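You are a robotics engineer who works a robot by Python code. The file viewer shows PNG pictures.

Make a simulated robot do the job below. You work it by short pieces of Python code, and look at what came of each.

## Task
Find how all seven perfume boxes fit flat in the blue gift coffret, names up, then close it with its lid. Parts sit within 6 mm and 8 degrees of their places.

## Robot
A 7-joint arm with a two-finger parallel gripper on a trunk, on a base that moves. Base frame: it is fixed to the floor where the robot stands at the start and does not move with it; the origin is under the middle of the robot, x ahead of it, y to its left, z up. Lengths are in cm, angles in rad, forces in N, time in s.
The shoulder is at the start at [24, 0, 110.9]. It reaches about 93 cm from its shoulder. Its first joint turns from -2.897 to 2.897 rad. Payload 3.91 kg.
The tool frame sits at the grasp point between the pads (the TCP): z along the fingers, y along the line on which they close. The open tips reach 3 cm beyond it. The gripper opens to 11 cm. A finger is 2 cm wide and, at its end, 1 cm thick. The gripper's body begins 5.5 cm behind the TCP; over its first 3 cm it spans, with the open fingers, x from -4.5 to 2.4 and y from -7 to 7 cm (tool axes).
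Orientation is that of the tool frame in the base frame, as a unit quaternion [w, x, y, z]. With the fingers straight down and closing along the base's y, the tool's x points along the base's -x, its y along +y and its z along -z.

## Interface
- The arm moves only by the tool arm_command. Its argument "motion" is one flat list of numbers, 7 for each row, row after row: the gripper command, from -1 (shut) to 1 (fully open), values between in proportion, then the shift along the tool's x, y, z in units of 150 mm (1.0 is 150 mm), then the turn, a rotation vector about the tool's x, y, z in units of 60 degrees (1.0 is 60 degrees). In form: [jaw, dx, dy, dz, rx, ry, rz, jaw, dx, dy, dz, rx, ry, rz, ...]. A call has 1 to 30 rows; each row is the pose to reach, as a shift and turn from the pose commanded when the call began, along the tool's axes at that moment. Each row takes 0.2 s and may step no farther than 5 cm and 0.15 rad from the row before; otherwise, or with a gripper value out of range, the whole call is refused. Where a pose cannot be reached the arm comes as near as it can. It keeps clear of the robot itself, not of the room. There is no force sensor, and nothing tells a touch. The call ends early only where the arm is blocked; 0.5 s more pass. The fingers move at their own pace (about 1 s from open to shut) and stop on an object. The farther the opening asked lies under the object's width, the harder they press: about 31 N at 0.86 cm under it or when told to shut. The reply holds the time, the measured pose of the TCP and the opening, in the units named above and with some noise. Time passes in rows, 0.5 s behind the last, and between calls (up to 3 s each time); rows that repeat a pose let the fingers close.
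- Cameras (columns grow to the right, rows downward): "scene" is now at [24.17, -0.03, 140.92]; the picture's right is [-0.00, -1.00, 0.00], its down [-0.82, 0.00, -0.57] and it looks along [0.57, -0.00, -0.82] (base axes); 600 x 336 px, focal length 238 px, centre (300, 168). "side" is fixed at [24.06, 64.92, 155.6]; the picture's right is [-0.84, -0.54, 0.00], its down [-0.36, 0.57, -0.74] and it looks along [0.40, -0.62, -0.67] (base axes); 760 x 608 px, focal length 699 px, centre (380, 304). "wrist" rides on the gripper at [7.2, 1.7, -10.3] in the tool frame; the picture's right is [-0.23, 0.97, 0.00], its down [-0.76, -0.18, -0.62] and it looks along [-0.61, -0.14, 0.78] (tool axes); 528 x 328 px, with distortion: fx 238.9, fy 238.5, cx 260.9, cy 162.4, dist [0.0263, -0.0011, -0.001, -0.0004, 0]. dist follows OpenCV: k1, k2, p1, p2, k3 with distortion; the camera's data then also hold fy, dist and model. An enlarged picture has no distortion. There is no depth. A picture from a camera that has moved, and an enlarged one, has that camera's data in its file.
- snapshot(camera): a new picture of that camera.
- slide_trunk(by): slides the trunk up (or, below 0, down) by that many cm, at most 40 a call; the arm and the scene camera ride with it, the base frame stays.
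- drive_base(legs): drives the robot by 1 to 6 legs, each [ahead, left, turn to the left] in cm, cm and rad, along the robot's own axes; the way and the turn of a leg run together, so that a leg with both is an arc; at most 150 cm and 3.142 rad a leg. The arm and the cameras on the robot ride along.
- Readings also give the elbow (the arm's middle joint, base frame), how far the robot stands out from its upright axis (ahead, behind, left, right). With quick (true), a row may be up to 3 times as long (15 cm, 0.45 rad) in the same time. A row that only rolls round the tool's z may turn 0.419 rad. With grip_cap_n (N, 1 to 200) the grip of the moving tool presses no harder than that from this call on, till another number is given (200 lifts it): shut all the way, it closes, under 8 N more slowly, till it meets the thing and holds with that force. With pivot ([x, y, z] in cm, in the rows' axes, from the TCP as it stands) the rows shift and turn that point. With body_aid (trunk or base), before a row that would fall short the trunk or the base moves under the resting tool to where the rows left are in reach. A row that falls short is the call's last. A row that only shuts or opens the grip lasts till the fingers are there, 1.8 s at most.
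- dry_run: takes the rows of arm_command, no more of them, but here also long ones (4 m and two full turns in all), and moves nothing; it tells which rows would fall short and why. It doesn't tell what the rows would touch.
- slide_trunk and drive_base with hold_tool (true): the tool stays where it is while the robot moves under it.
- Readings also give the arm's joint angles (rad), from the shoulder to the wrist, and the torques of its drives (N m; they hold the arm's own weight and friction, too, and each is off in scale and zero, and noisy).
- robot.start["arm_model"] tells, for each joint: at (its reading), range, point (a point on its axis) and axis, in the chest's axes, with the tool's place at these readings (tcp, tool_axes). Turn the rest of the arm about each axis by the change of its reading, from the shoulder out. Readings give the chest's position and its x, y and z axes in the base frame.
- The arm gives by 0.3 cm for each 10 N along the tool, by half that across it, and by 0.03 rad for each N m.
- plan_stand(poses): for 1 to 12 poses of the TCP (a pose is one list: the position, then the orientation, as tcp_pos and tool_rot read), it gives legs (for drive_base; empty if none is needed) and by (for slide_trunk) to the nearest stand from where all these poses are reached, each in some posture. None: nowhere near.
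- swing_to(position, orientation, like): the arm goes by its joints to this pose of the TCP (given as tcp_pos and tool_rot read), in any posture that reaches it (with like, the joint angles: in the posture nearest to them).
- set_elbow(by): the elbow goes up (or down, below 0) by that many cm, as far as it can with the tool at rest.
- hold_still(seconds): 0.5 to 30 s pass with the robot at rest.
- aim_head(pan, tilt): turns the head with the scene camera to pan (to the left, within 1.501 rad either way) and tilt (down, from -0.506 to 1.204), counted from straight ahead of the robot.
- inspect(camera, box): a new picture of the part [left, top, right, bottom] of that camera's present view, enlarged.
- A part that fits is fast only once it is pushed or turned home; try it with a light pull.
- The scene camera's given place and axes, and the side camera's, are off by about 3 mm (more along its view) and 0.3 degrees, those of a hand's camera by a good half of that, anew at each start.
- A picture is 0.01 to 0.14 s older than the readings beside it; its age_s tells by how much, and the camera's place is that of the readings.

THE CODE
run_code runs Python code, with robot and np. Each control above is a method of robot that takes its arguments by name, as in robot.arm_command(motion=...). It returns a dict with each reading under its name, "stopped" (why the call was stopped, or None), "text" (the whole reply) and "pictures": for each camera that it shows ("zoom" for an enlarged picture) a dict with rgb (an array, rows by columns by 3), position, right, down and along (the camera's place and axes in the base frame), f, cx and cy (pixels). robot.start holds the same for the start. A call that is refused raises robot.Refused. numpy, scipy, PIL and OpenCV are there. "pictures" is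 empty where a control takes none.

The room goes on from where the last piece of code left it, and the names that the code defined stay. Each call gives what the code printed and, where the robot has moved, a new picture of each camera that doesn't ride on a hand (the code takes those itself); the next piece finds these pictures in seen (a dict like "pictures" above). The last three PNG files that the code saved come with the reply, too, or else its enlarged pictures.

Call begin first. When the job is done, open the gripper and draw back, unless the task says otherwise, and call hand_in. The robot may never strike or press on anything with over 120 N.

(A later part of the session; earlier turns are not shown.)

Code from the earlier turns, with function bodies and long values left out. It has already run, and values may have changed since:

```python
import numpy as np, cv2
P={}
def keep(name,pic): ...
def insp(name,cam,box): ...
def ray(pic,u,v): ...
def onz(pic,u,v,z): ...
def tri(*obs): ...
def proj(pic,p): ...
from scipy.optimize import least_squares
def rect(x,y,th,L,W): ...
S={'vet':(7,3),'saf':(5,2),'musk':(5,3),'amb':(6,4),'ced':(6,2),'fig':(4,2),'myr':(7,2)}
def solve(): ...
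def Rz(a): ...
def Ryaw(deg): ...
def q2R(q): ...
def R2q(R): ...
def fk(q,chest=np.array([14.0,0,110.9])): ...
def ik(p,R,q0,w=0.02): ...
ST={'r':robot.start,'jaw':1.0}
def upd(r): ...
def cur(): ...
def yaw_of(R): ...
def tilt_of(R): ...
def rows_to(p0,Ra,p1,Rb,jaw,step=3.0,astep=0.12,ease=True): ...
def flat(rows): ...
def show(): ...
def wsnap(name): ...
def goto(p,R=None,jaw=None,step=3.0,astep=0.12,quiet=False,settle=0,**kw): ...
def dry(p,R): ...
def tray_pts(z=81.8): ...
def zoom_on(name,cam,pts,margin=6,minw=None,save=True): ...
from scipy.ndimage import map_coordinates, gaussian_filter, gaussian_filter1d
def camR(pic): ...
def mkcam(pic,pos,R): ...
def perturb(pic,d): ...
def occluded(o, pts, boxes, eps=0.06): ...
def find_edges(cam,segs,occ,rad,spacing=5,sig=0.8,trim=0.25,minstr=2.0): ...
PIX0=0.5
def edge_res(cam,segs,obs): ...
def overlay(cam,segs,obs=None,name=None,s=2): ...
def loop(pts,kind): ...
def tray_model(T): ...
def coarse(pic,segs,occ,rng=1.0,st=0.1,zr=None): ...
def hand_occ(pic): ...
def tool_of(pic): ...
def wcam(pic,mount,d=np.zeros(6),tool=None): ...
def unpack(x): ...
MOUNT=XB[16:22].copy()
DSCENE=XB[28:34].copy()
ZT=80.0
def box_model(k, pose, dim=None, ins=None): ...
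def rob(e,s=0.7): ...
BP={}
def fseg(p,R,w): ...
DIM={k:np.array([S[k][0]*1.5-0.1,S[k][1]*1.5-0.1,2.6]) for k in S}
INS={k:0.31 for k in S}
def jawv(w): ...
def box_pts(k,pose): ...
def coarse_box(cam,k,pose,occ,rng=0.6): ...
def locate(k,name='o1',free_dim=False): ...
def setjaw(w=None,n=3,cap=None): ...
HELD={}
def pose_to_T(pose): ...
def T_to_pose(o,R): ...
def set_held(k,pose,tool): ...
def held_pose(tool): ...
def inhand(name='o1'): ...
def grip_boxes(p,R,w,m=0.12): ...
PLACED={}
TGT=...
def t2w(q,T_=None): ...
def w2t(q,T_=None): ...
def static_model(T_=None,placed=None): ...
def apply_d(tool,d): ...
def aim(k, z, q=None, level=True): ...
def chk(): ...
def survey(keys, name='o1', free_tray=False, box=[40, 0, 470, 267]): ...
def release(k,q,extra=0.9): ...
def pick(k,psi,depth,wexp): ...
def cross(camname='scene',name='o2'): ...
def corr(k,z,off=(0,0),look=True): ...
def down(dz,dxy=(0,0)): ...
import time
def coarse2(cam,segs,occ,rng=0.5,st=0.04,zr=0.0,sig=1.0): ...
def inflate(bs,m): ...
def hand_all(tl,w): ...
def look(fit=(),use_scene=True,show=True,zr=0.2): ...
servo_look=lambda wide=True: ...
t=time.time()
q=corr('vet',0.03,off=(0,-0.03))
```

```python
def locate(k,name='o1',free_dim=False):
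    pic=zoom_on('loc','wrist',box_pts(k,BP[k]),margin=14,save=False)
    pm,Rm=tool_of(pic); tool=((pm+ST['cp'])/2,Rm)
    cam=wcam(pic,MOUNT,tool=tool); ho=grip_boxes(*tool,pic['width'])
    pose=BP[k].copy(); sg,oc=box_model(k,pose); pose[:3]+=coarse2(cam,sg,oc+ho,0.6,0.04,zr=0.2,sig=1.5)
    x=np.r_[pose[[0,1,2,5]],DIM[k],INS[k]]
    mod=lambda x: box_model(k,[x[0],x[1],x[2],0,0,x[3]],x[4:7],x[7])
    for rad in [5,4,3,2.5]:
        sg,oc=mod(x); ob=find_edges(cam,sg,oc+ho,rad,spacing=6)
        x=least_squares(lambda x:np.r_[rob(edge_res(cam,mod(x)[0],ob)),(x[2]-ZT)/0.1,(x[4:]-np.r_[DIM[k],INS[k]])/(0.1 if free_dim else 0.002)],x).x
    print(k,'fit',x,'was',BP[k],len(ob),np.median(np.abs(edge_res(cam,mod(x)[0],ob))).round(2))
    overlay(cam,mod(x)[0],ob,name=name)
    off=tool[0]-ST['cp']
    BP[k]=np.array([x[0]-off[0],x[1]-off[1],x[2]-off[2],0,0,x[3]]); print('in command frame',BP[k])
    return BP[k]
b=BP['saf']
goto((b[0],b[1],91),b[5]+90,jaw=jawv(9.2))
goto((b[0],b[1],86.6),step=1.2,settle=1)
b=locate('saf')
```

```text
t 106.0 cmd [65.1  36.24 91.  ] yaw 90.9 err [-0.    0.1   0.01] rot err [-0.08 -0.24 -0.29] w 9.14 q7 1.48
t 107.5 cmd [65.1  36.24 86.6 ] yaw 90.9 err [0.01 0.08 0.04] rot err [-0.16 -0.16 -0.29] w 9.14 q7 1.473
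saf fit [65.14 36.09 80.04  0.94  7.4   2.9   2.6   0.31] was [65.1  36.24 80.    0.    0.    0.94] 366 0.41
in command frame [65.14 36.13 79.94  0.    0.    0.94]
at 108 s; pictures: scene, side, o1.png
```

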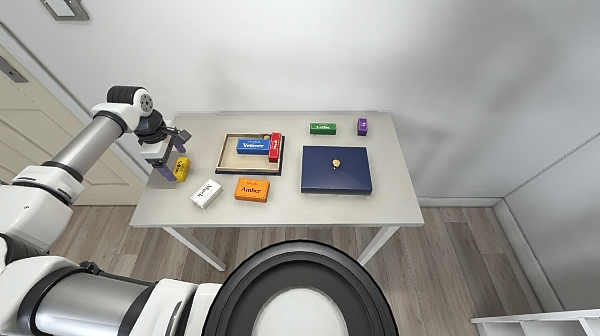

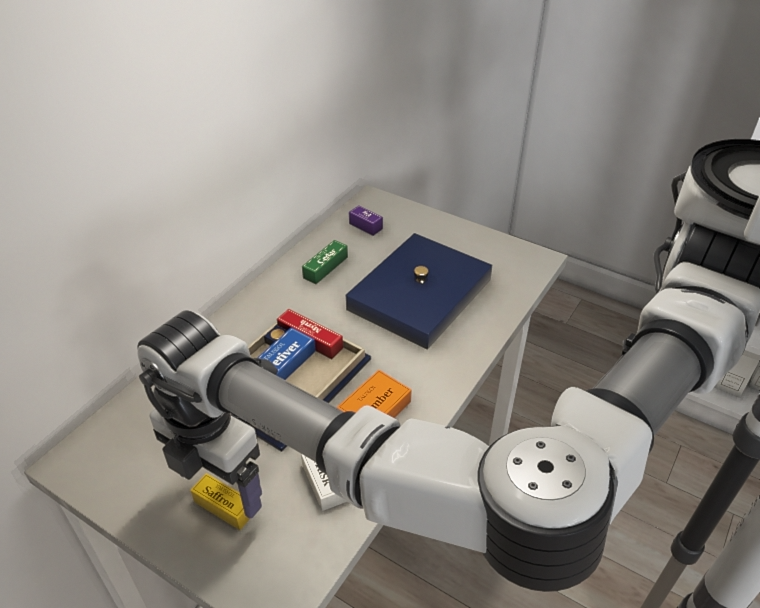

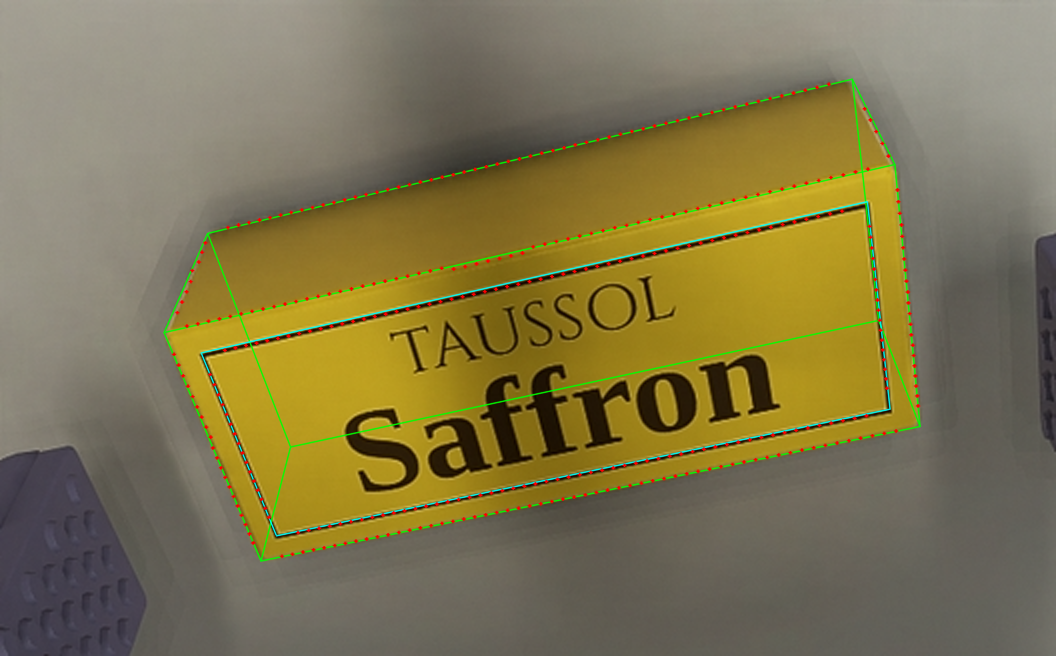

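```python
def find_edges(cam,segs,occ,rad,spacing=5,sig=0.8,trim=0.25,minstr=2.0):
    img=cam['rgb'].astype(float); H,W=img.shape[:2]; obs=[]
    ss=np.arange(-rad-7,rad+7.01,0.25); m=np.abs(ss)<=rad
    for i,(A,Bp,kind) in enumerate(segs):
        dA,dB=(A-cam['position'])@cam['along'],(Bp-cam['position'])@cam['along']
        if min(dA,dB)<2: continue
        a,b=proj(cam,np.array([A,Bp])); Lp=np.linalg.norm(b-a); L=np.linalg.norm(Bp-A)
        if Lp<8 or L<2.2*trim: continue
        n=int(min(max(Lp/spacing,3),60)); ts=np.linspace(trim/L,1-trim/L,n)
        X=A+ts[:,None]*(Bp-A); uv=proj(cam,X)
        ok=~occluded(cam['position'],X,occ)&(uv[:,0]>rad+4)&(uv[:,0]<W-rad-5)&(uv[:,1]>rad+4)&(uv[:,1]<H-rad-5)
        if not ok.any(): continue
        t=(b-a)/Lp; nr=np.array([-t[1],t[0]]); uv=uv[ok]
        g=uv[:,None,None]+ss[None,:,None,None]*nr+np.arange(-2,3)[None,None,:,None]*t
        pr=np.stack([map_coordinates(img[...,c],[g[...,1]-PIX0,g[...,0]-PIX0],order=1,mode='nearest').mean(2) for c in range(3)],2)
        if kind=='step': sc=np.linalg.norm(gaussian_filter1d(pr,sig*4,axis=1,order=1),axis=2)*4
        else:
            s2=float(np.clip(0.035*cam['f']*2/(dA+dB),sig,2.2))
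            sc=gaussian_filter1d(pr.sum(2)/1.73,s2*4,order=2,axis=1)*16*(s2/sig)**2
            if kind=='light': sc=-sc
        for j in range(len(uv)):
            s=sc[j]; k=np.argmax(np.where(m,s,-1e9))
            if s[k]<minstr or abs(ss[k])>rad-0.3: continue
            de=s[k-1]-2*s[k]+s[k+1]; off=0.5*(s[k-1]-s[k+1])/de if de<0 else 0
            obs.append((i,*(uv[j]+(ss[k]+off*0.25)*nr),s[k]))
    return np.array(obs).reshape(-1,4)
INS={k:0.32 for k in S}
b=locate('saf',free_dim=True)
def inhand(name='o1'):
    k=HELD['k']; tool=(ST['cp'],ST['cR']); pose=held_pose(tool)
    pic=zoom_on('ih','wrist',box_pts(k,pose),margin=10,save=False)
    cam=wcam(pic,MOUNT,tool=tool); ho=grip_boxes(*tool,pic['width'])
    x=pose.copy(); sg,oc=box_model(k,pose); x[:3]+=coarse2(cam,sg,oc+ho,0.32,0.04,zr=0.2,sig=1.5)
    for rad in [6,4,3,2.5]:
        sg,oc=box_model(k,x); ob=find_edges(cam,sg,oc+ho,rad,spacing=6)
        x=least_squares(lambda x:np.r_[rob(edge_res(cam,box_model(k,x)[0],ob)),(x-pose)/[.5,.5,.2,2,2,3]],x).x
    overlay(cam,box_model(k,x)[0],ob,name=name)
    set_held(k,x,tool)
    print('in hand',k,'change',x-pose,'t',HELD['t'],len(ob),np.median(np.abs(edge_res(cam,box_model(k,x)[0],ob))).round(2))
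pick('saf',b[5]+90,0.85,7.3)
```

```text
saf fit [65.14 36.08 80.    0.86  7.36  2.86  2.7   0.31] was [65.14 36.13 79.94  0.    0.    0.94] 350 0.29
in command frame [65.14 36.12 79.9   0.    0.    0.86]
t 108.4 cmd [65.14 36.12 84.75] yaw 90.9 err [0.02 0.07 0.05] rot err [-0.08 -0.24 -0.21] w 9.14 q7 1.471
width 7.26
t 110.4 cmd [65.14 36.12 85.25] yaw 90.9 err [0.06 0.15 0.1 ] rot err [-0.08 -0.24 -0.21] w 7.26 q7 1.471
in hand saf change [-0.02 -0.03  0.05 -0.6   0.09  0.25] t [0.03 0.02 4.8 ] 338 0.27
t 112.3 cmd [65.14 36.12 88.95] yaw 90.9 err [ 0.22 -0.02  0.07] rot err [-0.08 -0.24 -0.21] w 7.26 q7 1.471
in hand saf change [ 0.    0.    0.    0.02 -0.16 -0.08] t [0.03 0.01 4.8 ] 327 0.28
at 112 s; pictures: scene, side, o1.png
```

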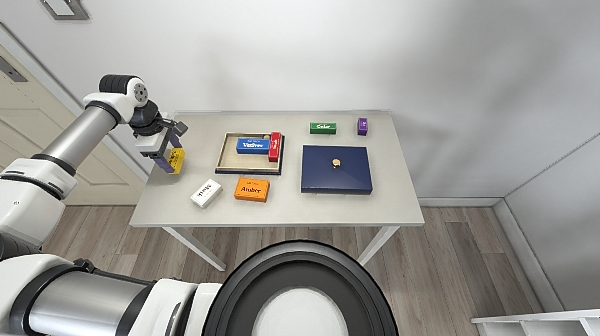

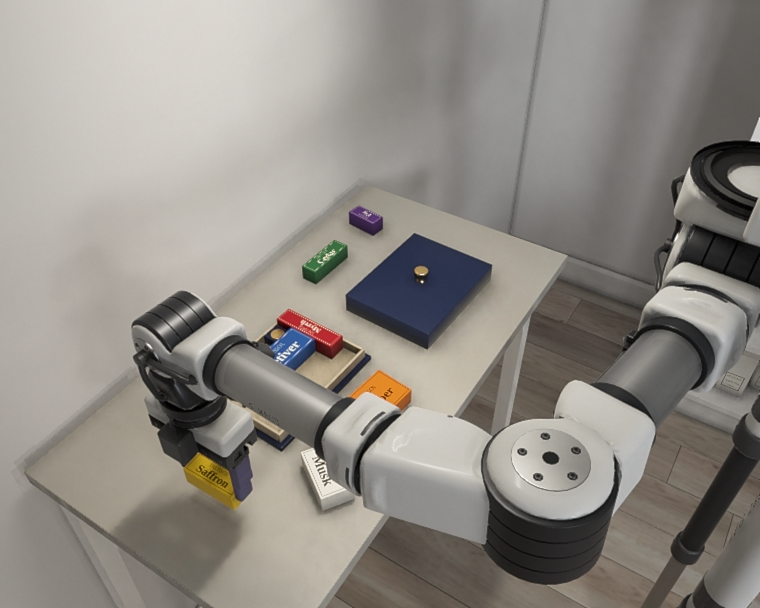

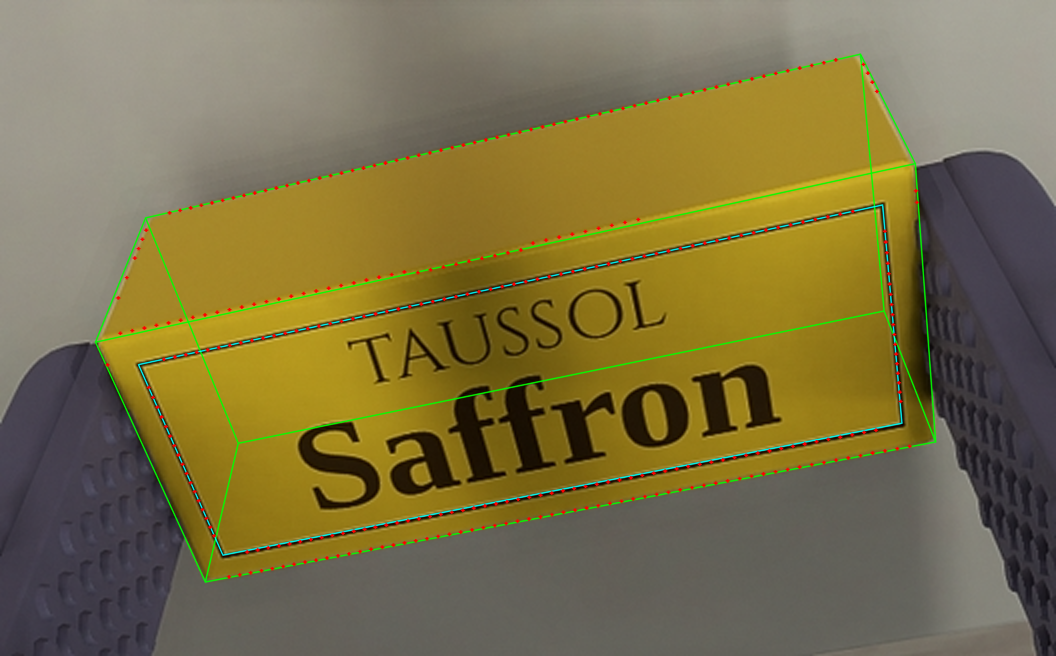

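```python
def aim(k,z,psi_near,off=(0,0),bias=np.array([0.12,0.1,0])):
    tg=TGT[k]; tool=(np.zeros(3),Ryaw(psi_near)); q=w2t(held_pose(tool)); psi=psi_near+(tg[2]-q[5]+90)%180-90
    R=Ryaw(psi); o=t2w([tg[0]+off[0],tg[1]+off[1],z,0,0,0])[:3]
    return o-R@HELD['t']-bias,R
TGT['saf']=(5.29,0.72,90)
p,R=aim('saf',3.5,178,off=(0,0.15)); print(p,yaw_of(R))
goto(p,R,step=1.5,astep=0.08,settle=1); chk()
q=look()
q=corr('saf',2.85,off=(0,0.15))
```

```text
[76.99 16.36 89.04] 177.60339491139217
t 117.1 cmd [76.99 16.36 89.04] yaw 177.6 err [ 0.05  0.15 -0.02] rot err [ 0.23  0.11 -0.12] w 7.26 q7 -0.449
 true-cmd [ 0.08  0.22 -0.01] rot [0.   0.   0.05] held chg [-0.01 -0.   -0.   -0.01  0.2  -0.04] wrist 422/0.22 144/0.21 scene 864/0.19 146/0.41
  saf in tray [ 5.24  1.    3.49  0.24 -0.38 89.98] ERR x -0.054 y 0.284 yaw -0.02
t 117.8 cmd [77.04 16.23 88.4 ] yaw 177.6 err [0.18 0.   0.01] rot err [ 0.23  0.11 -0.26] w 7.26 q7 -0.454
 true-cmd [ 0.05  0.14 -0.05] rot [ 0.    0.01 -0.04] held chg [-0.01  0.   -0.01 -0.02  0.02  0.02] wrist 396/0.21 143/0.17 scene 836/0.20 140/0.40
  saf in tray [ 5.25  0.79  2.8   0.21 -0.29 89.91] ERR x -0.041 y 0.067 yaw -0.09
at 118 s; pictures: scene, side, o1.png, o2.png
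```

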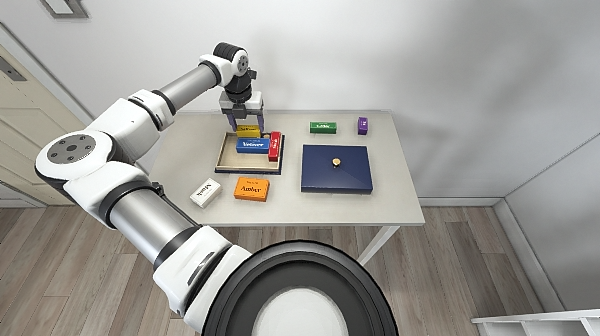

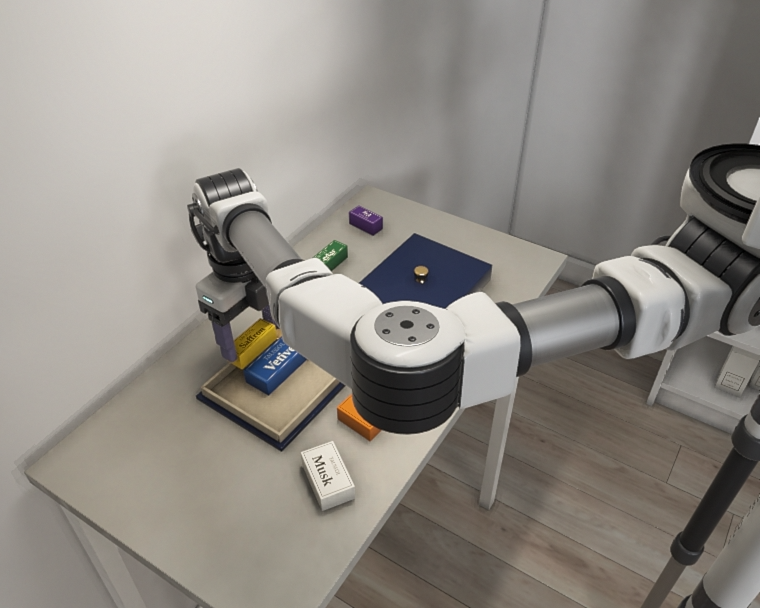

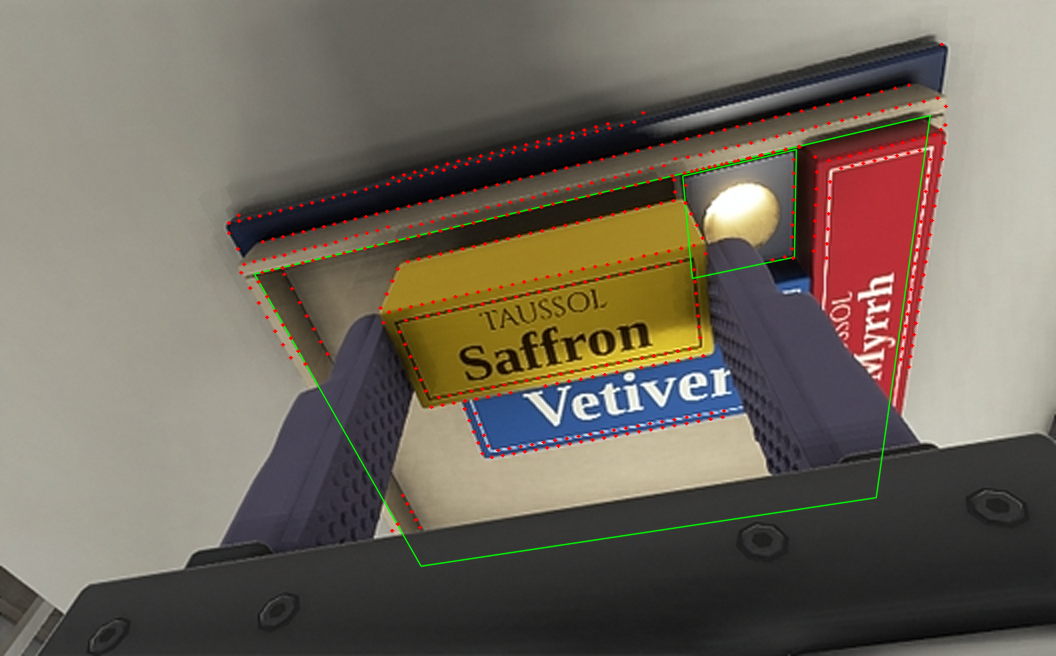

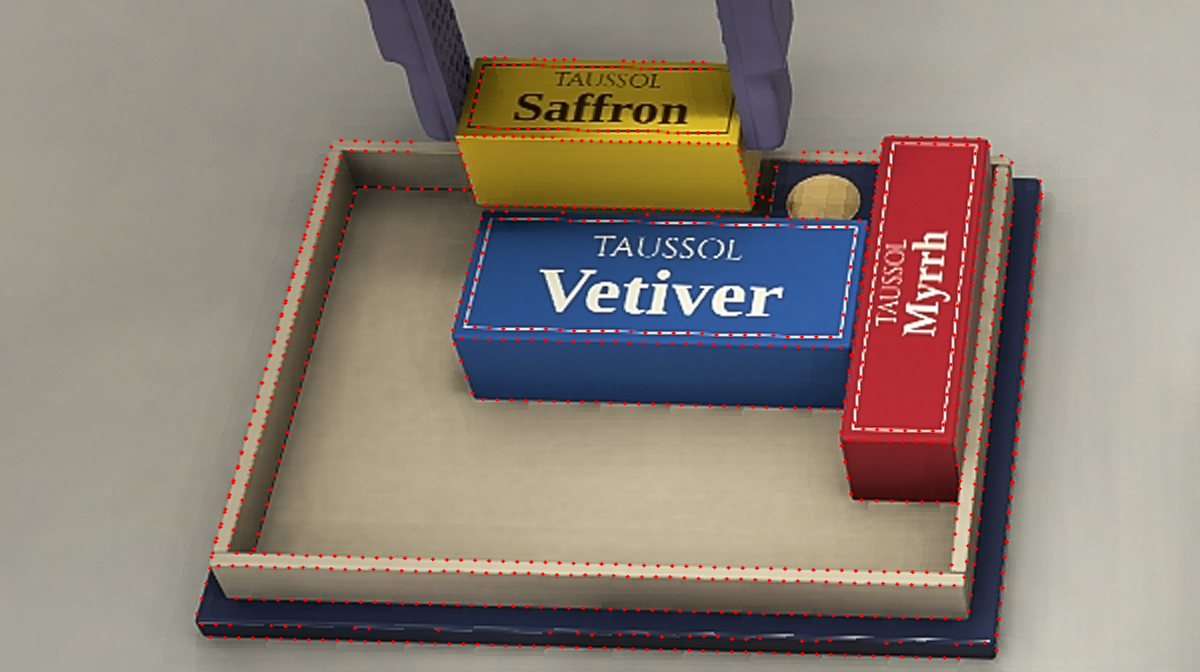

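```python
q=corr('saf',2.75,off=(0.12,0.15))
q=down(0.95)
q=corr('saf',1.72,off=(-0.02,0.15))
```

```text
t 118.3 cmd [77.2  16.3  88.36] yaw 177.7 err [0.17 0.17 0.1 ] rot err [ 0.23  0.11 -0.24] w 7.26 q7 -0.445
 true-cmd [ 0.11  0.28 -0.03] rot [ 0.    0.01 -0.05] held chg [-0.    0.   -0.    0.01  0.01 -0.01] wrist 398/0.22 146/0.16 scene 839/0.20 136/0.42
  saf in tray [ 5.45  1.01  2.77  0.21 -0.23 89.91] ERR x 0.163 y 0.291 yaw -0.09
t 119.8 cmd [77.2  16.3  87.41] yaw 177.7 err [ 0.11 -0.    0.06] rot err [ 0.23  0.11 -0.35] w 7.26 q7 -0.449
[-0.82, 18.71, -7.86, -1.73, -0.11, -0.03, -0.19]
 true-cmd [0.11 0.14 0.03] rot [-0.    0.01 -0.01] held chg [ 0.01 -0.    0.01 -0.03 -0.12  0.01] wrist 399/0.26 146/0.15 scene 833/0.20 108/0.29
  saf in tray [ 5.48  0.88  1.88  0.19 -0.47 89.9 ] ERR x 0.190 y 0.156 yaw -0.10
t 120.3 cmd [76.99 16.3  87.24] yaw 177.8 err [0.01 0.15 0.1 ] rot err [ 0.23  0.11 -0.45] w 7.26 q7 -0.452
 true-cmd [ 0.1   0.14 -0.02] rot [ 0.01 -0.    0.06] held chg [ 0.   -0.    0.   -0.05 -0.06  0.03] wrist 407/0.22 146/0.14 scene 837/0.20 105/0.28
  saf in tray [ 5.26  0.86  1.68  0.16 -0.49 89.92] ERR x -0.034 y 0.143 yaw -0.08
at 120 s; pictures: scene, side, o1.png, o2.png
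```

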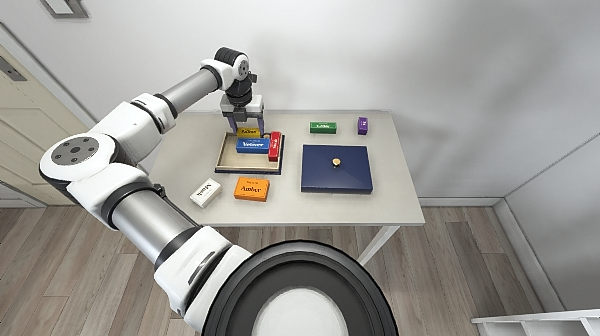

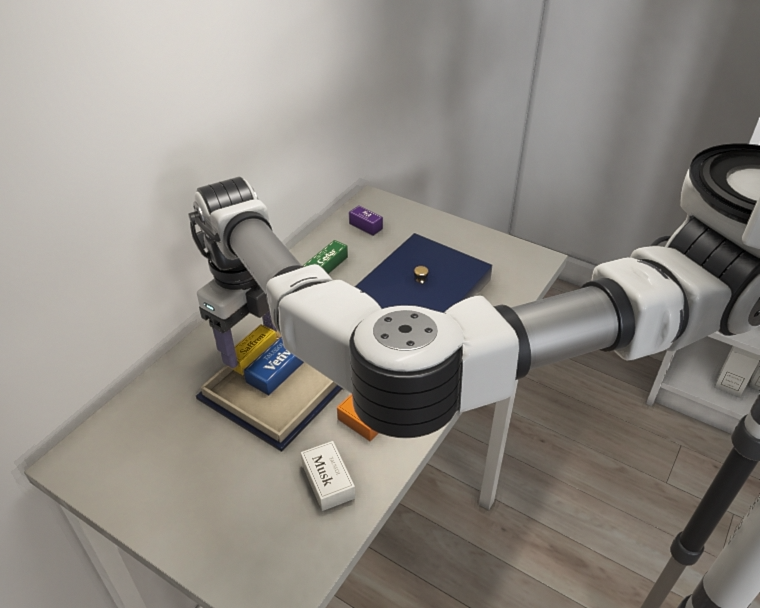

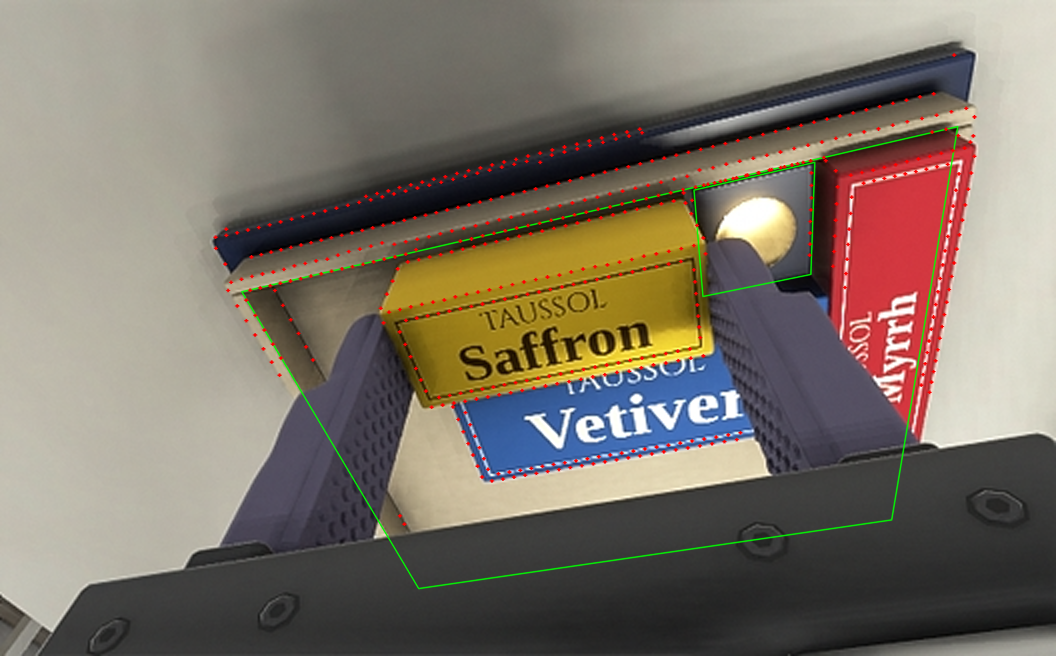

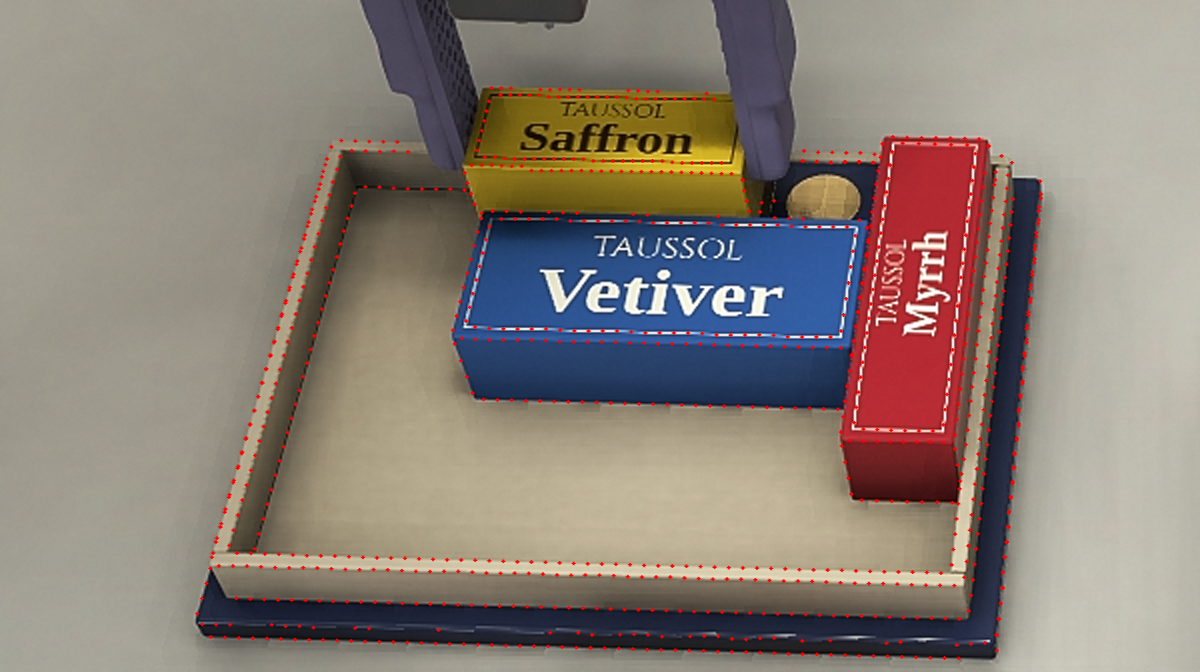

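```python
q=down(0.55)
if abs(q[2]-1.13)<0.15 and abs(q[4]+0.4)<0.8:
    q=corr('saf',0.35,off=(0,0.05))
    q=corr('saf',0.05,off=(0,-0.02))
```

```text
t 121.0 cmd [76.99 16.3  86.69] yaw 177.8 err [0.07 0.03 0.05] rot err [ 0.23  0.11 -0.45] w 7.26 q7 -0.452
[-0.83, 18.4, -8.26, -1.1, -0.04, -0.12, -0.21]
 true-cmd [ 0.1   0.17 -0.02] rot [0.   0.   0.05] held chg [-0.    0.   -0.   -0.02  0.03  0.02] wrist 407/0.25 128/0.15 scene 825/0.20 98/0.26
  saf in tray [ 5.26  0.89  1.12  0.13 -0.51 89.97] ERR x -0.033 y 0.173 yaw -0.03
t 122.0 cmd [77.02 16.18 85.92] yaw 177.8 err [-0.03  0.04 -0.05] rot err [ 0.23 -0.   -0.48] w 7.26 q7 -0.456
 true-cmd [ 0.09  0.14 -0.08] rot [ 0.   -0.   -0.07] held chg [-0.01 -0.   -0.   -0.06  0.04  0.05] wrist 434/0.23 111/0.15 scene 821/0.20 93/0.21
  saf in tray [ 5.28  0.73  0.29 -0.01 -0.46 90.03] ERR x -0.012 y 0.015 yaw 0.03
t 122.5 cmd [77.03 16.14 85.68] yaw 177.8 err [ 0.09  0.06 -0.01] rot err [ 0.23  0.11 -0.45] w 7.26 q7 -0.456
 true-cmd [ 0.08  0.13 -0.05] rot [-0.01 -0.01 -0.04] held chg [-0.    0.   -0.   -0.01  0.22  0.09] wrist 410/0.27 114/0.17 scene 814/0.20 93/0.21
  saf in tray [ 5.28  0.69  0.08  0.04 -0.29 90.08] ERR x -0.010 y -0.027 yaw 0.08
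at 123 s; pictures: scene, side, o1.png, o2.png
```

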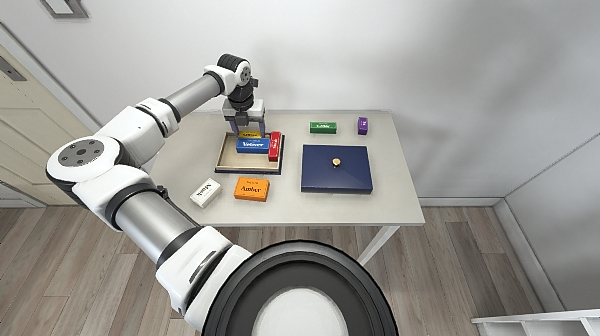

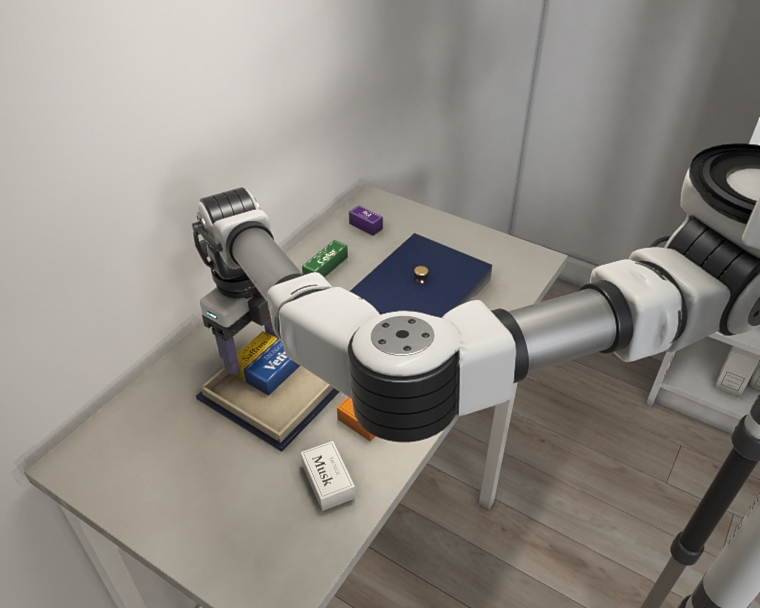

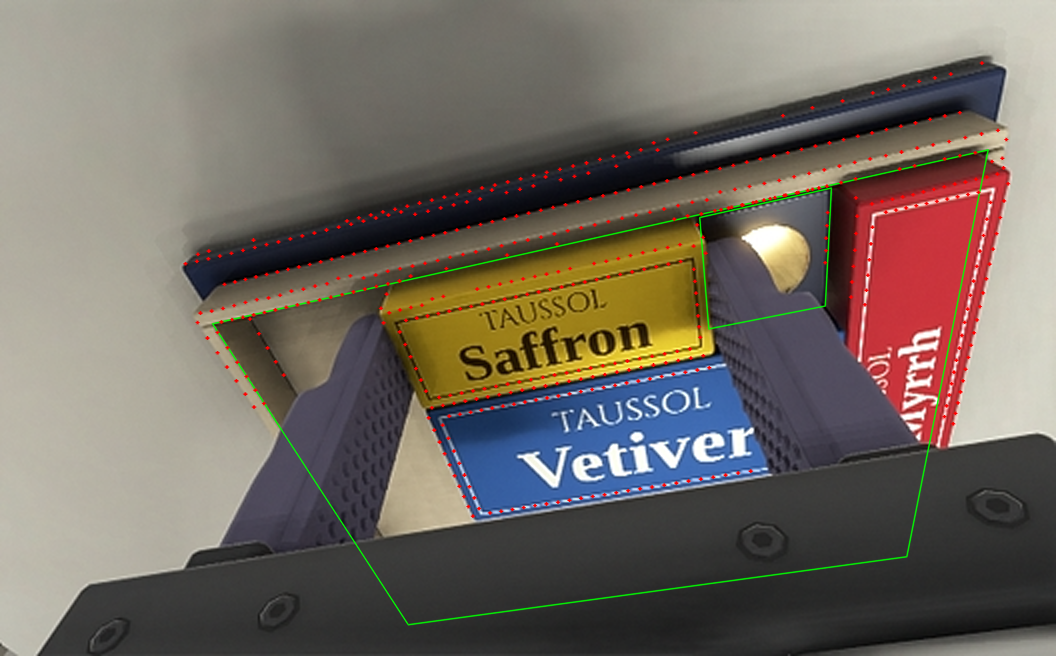

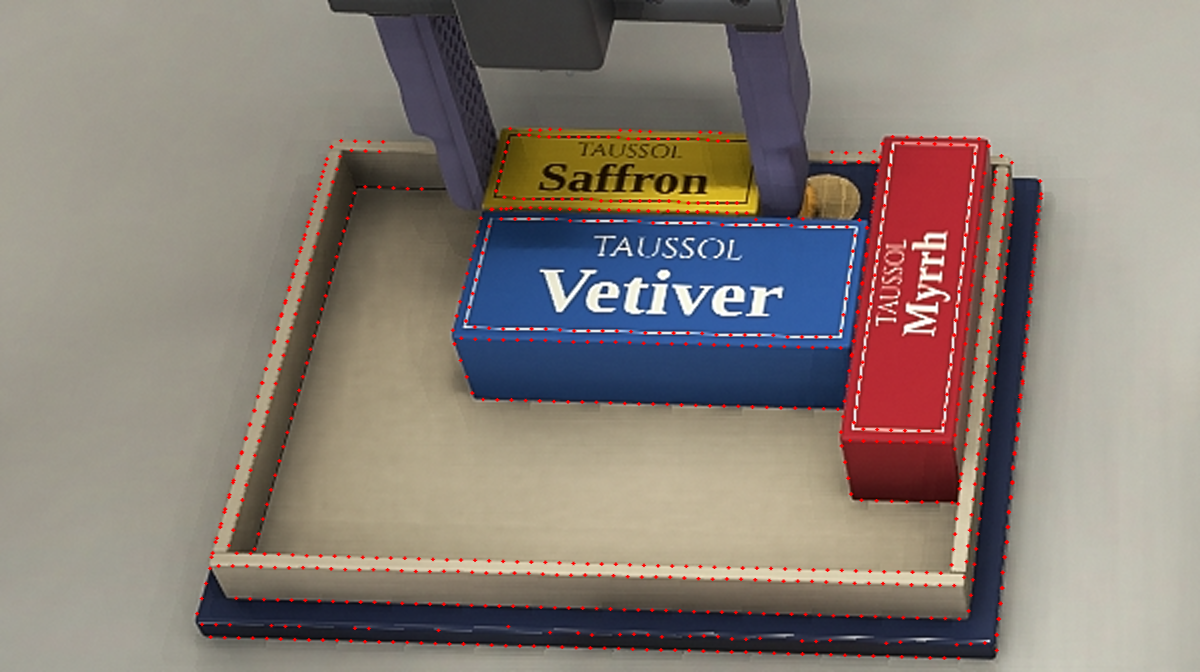

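```python
release('saf',q)
goto((72,14,91),88,jaw=1,settle=1)
look(fit=['myr','vet','saf'],show=True)
b=BP['musk']
goto((b[0],b[1],91),b[5]+90,jaw=jawv(9.2))
goto((b[0],b[1],86.8),step=1.2,settle=1)
b=locate('musk',name='o3')
```

```text
width 8.3
t 125.1 cmd [77.03 16.14 88.18] yaw 177.8 err [ 0.05  0.01 -0.05] rot err [ 0.23 -0.12  0.01] w 8.3 q7 -0.461
t 128.6 cmd [72. 14. 91.] yaw 88.0 err [ 0.04 -0.04  0.1 ] rot err [ 0.4  -0.25  0.22] w 11.01 q7 0.981
 true-cmd [ 0.07  0.15 -0.  ] rot [ 0.01  0.01 -0.03] held chg [0. 0. 0. 0. 0. 0.] wrist 633/0.17 - scene 810/0.19 -
   myr [ 1.58 -7.52  0.03  0.    0.   -0.06] target (1.53, -7.52, 0)
   vet [ 1.56 -0.85  0.04  0.    0.   89.72] target (1.5, -0.77, 90)
   saf [ 5.28  0.68  0.02  0.    0.   90.4 ] target (5.29, 0.72, 90)
t 130.8 cmd [56.66 26.42 91.  ] yaw 56.4 err [-0.02 -0.13  0.07] rot err [-0.05 -0.16  0.09] w 9.17 q7 1.789
t 132.4 cmd [56.66 26.42 86.8 ] yaw 56.4 err [0.09 0.05 0.11] rot err [ 0.05 -0.1   0.09] w 9.17 q7 1.784
musk fit [ 56.63  26.33  80.1  -33.7    7.4    4.4    2.6    0.32] was [ 56.66  26.42  80.     0.     0.   -33.63] 335 0.43
in command frame [ 56.51  26.34  79.99   0.     0.   -33.7 ]
at 132 s; pictures: scene, side, o1.png, o2.png, o3.png
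```

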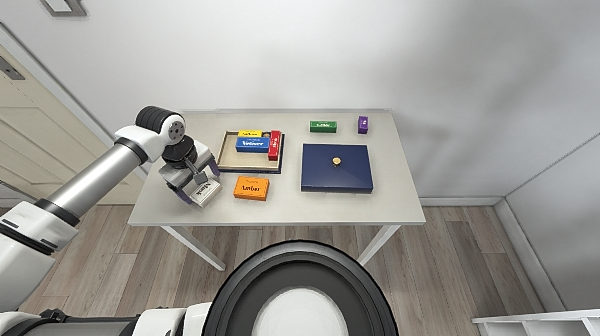

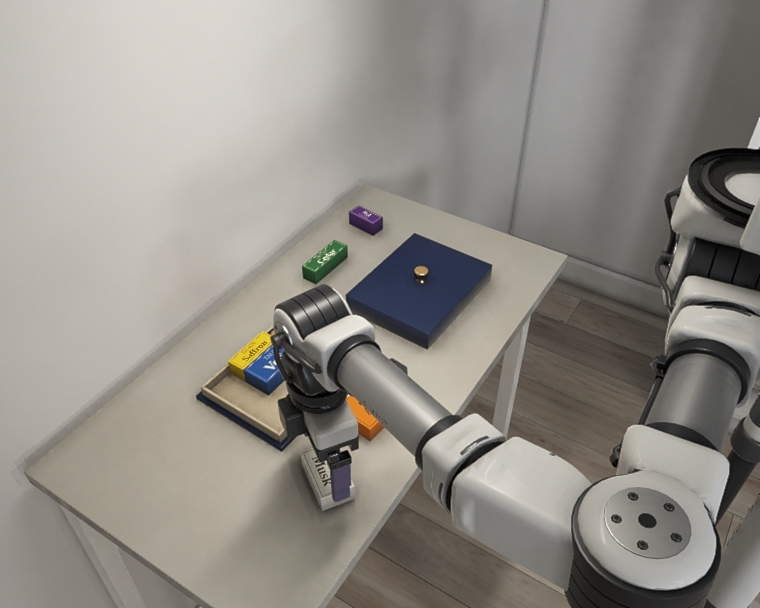

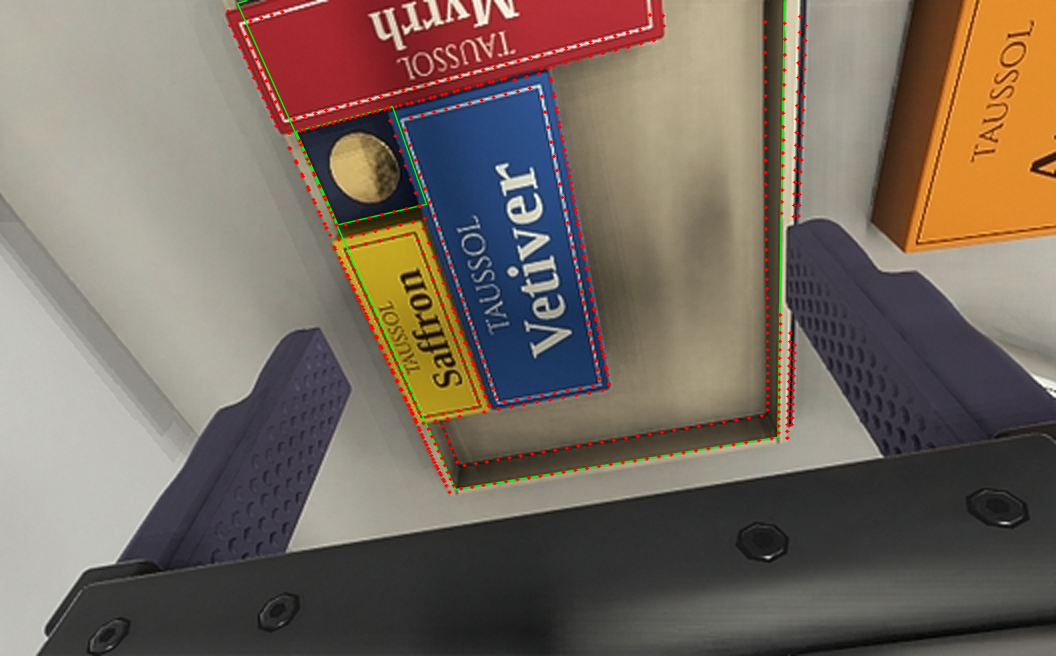

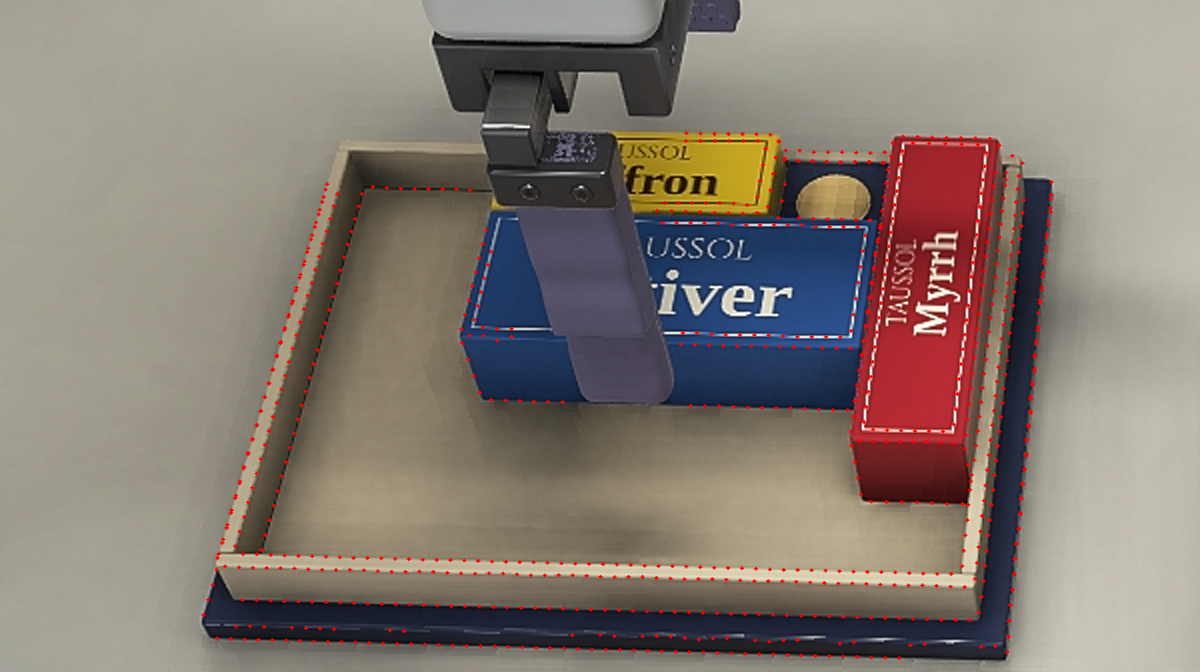

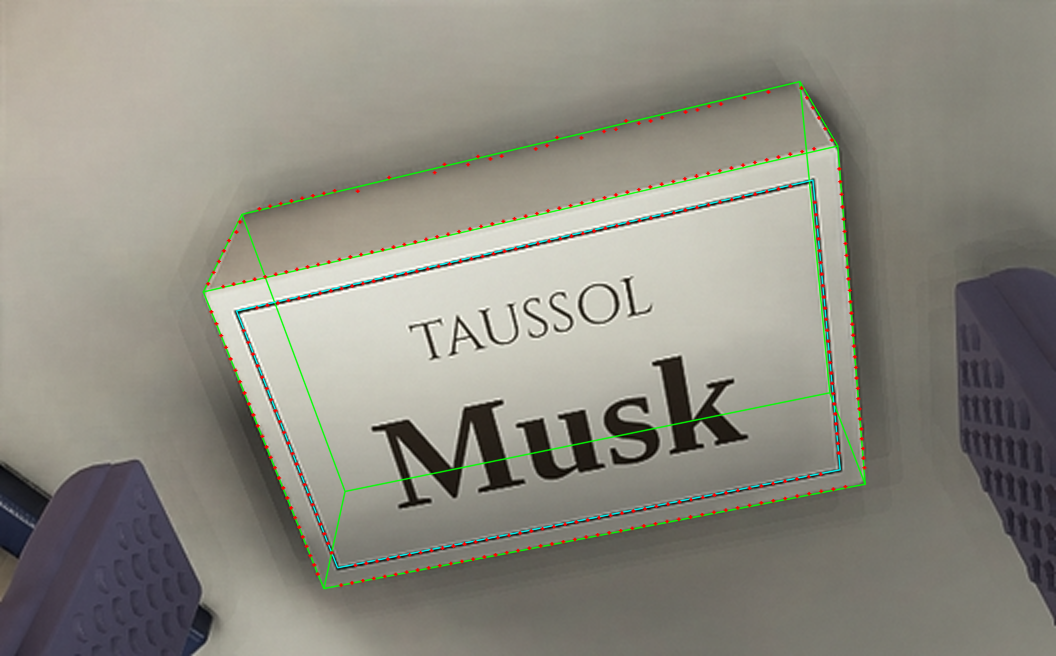

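```python
pick('musk',b[5]+90,0.9,7.3)
TGT['musk']=(3.04,6.74,0)
p,R=aim('musk',3.4,88,off=(-0.2,0.12)); print(p,yaw_of(R))
goto(p,R,step=1.5,astep=0.08,settle=1); chk()
q=look()
q=corr('musk',2.85,off=(-0.2,0.12))
```

```text
t 133.7 cmd [56.51 26.34 84.7 ] yaw 56.3 err [-0.04  0.09 -0.07] rot err [0.   0.   0.17] w 9.17 q7 1.784
width 7.3
t 135.8 cmd [56.51 26.34 85.2 ] yaw 56.3 err [-0.01  0.02 -0.11] rot err [0.   0.   0.17] w 7.3 q7 1.784
in hand musk change [-0.04 -0.01  0.07  0.17  0.23  0.08] t [0.03 0.02 4.64] 350 0.35
t 137.7 cmd [56.51 26.34 88.9 ] yaw 56.3 err [ 0.01 -0.03  0.07] rot err [0.   0.   0.17] w 7.3 q7 1.789
in hand musk change [-0.01  0.    0.    0.09  0.14  0.04] t [0.03 0.03 4.63] 346 0.31
[74.83 22.45 88.78] 87.64863579692002
t 141.1 cmd [74.83 22.45 88.78] yaw 87.6 err [-0.12 -0.02 -0.04] rot err [-0.   -0.16 -0.08] w 7.3 q7 1.239
 true-cmd [-0.    0.24 -0.07] rot [ 0.02  0.   -0.12] held chg [ 0.01  0.02 -0.02 -0.07 -0.36 -0.14] wrist 254/0.26 164/0.27 scene 862/0.23 103/0.30
  musk in tray [ 2.74  7.01  3.31 -0.07 -0.18 -0.2 ] ERR x -0.296 y 0.267 yaw -0.20
t 141.9 cmd [74.92 22.3  88.32] yaw 87.8 err [-0.01  0.17  0.02] rot err [-0.   -0.16 -0.28] w 7.3 q7 1.236
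 true-cmd [ 0.11  0.19 -0.02] rot [0.02 0.02 0.03] held chg [ 0.    0.   -0.01  0.05 -0.11 -0.02] wrist 251/0.32 163/0.29 scene 859/0.23 104/0.26
  musk in tray [ 2.96  6.82  2.89 -0.07 -0.43 -0.29] ERR x -0.076 y 0.079 yaw -0.29
at 142 s; pictures: scene, side, o1.png, o2.png
```

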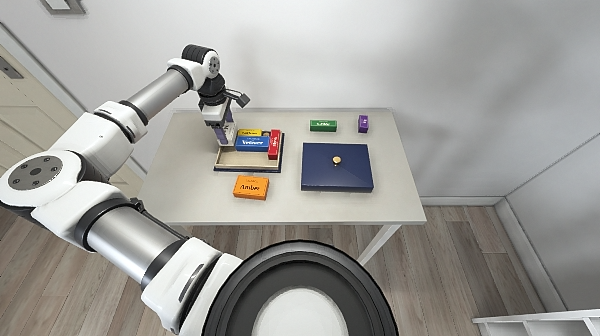

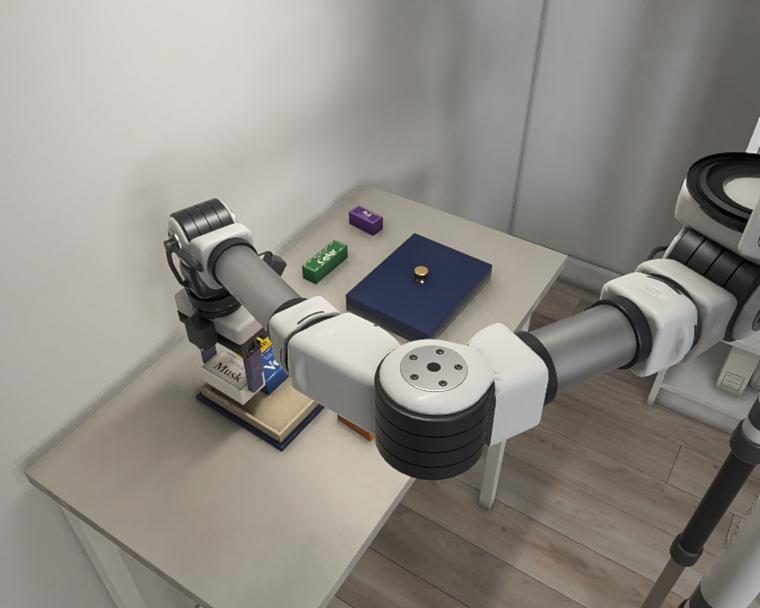

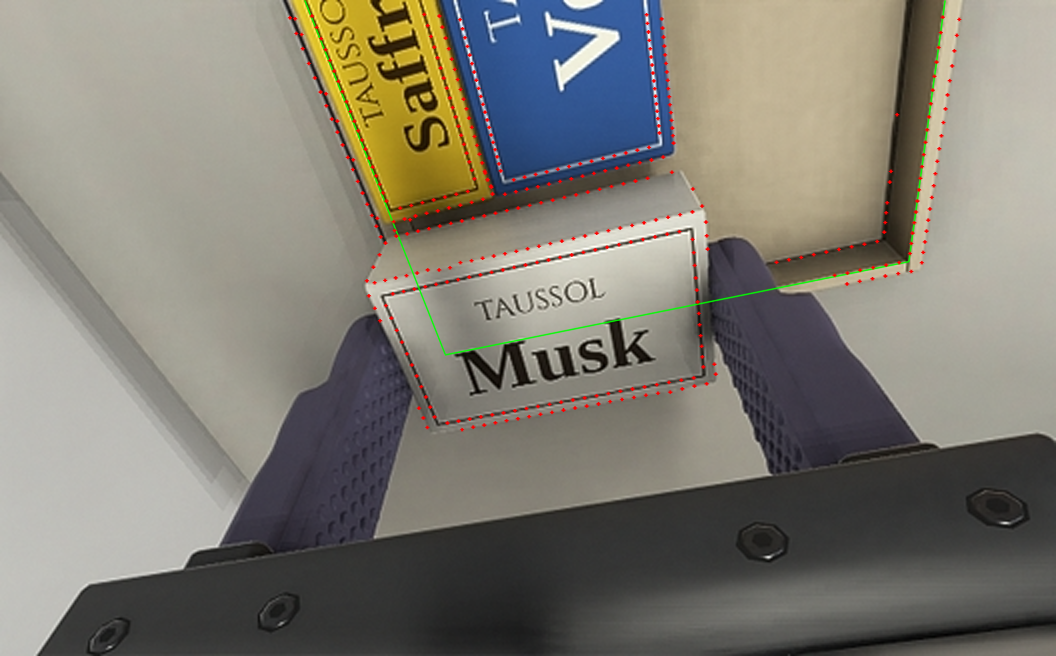

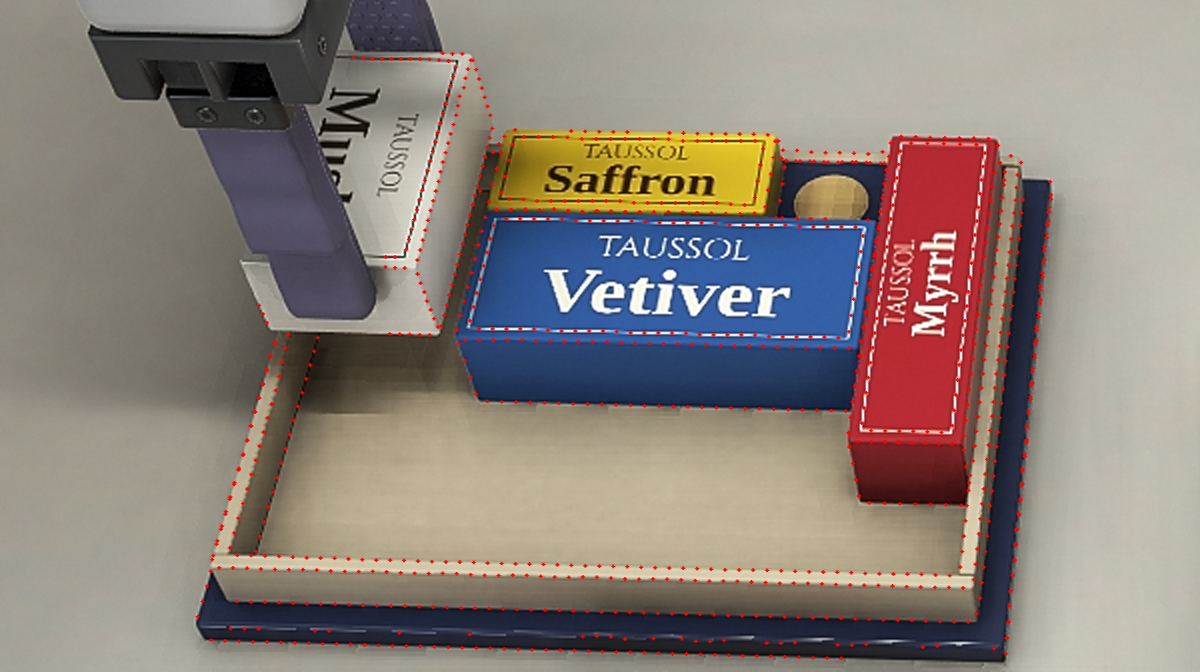

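```python
q=down(0.95,(-0.1,0))
q=corr('musk',1.72,off=(-0.2,-0.02))
```

```text
t 143.8 cmd [74.82 22.31 87.37] yaw 87.8 err [-0.03  0.03 -0.05] rot err [-0.08 -0.08  0.05] w 7.3 q7 1.232
[-0.27, 18.49, -7.73, -1.38, -0.01, -0.1, -0.15]
 true-cmd [ 0.14  0.21 -0.05] rot [ 0.02  0.01 -0.02] held chg [ 0.   -0.    0.   -0.03 -0.12  0.01] wrist 275/0.32 156/0.27 scene 857/0.24 102/0.28
  musk in tray [ 2.88  6.84  1.92 -0.06 -0.18 -0.02] ERR x -0.163 y 0.096 yaw -0.02
t 144.2 cmd [74.78 22.19 87.17] yaw 87.9 err [0.22 0.19 0.05] rot err [-0.08 -0.08  0.02] w 7.3 q7 1.23
 true-cmd [ 0.2   0.21 -0.02] rot [ 0.02  0.01 -0.05] held chg [ 0.    0.02 -0.01  0.18 -0.04 -0.04] wrist 299/0.31 140/0.22 scene 860/0.24 84/0.27
  musk in tray [ 2.9   6.75  1.75  0.17 -0.2  -0.03] ERR x -0.144 y 0.007 yaw -0.03
at 144 s; pictures: scene, side, o1.png, o2.png
```

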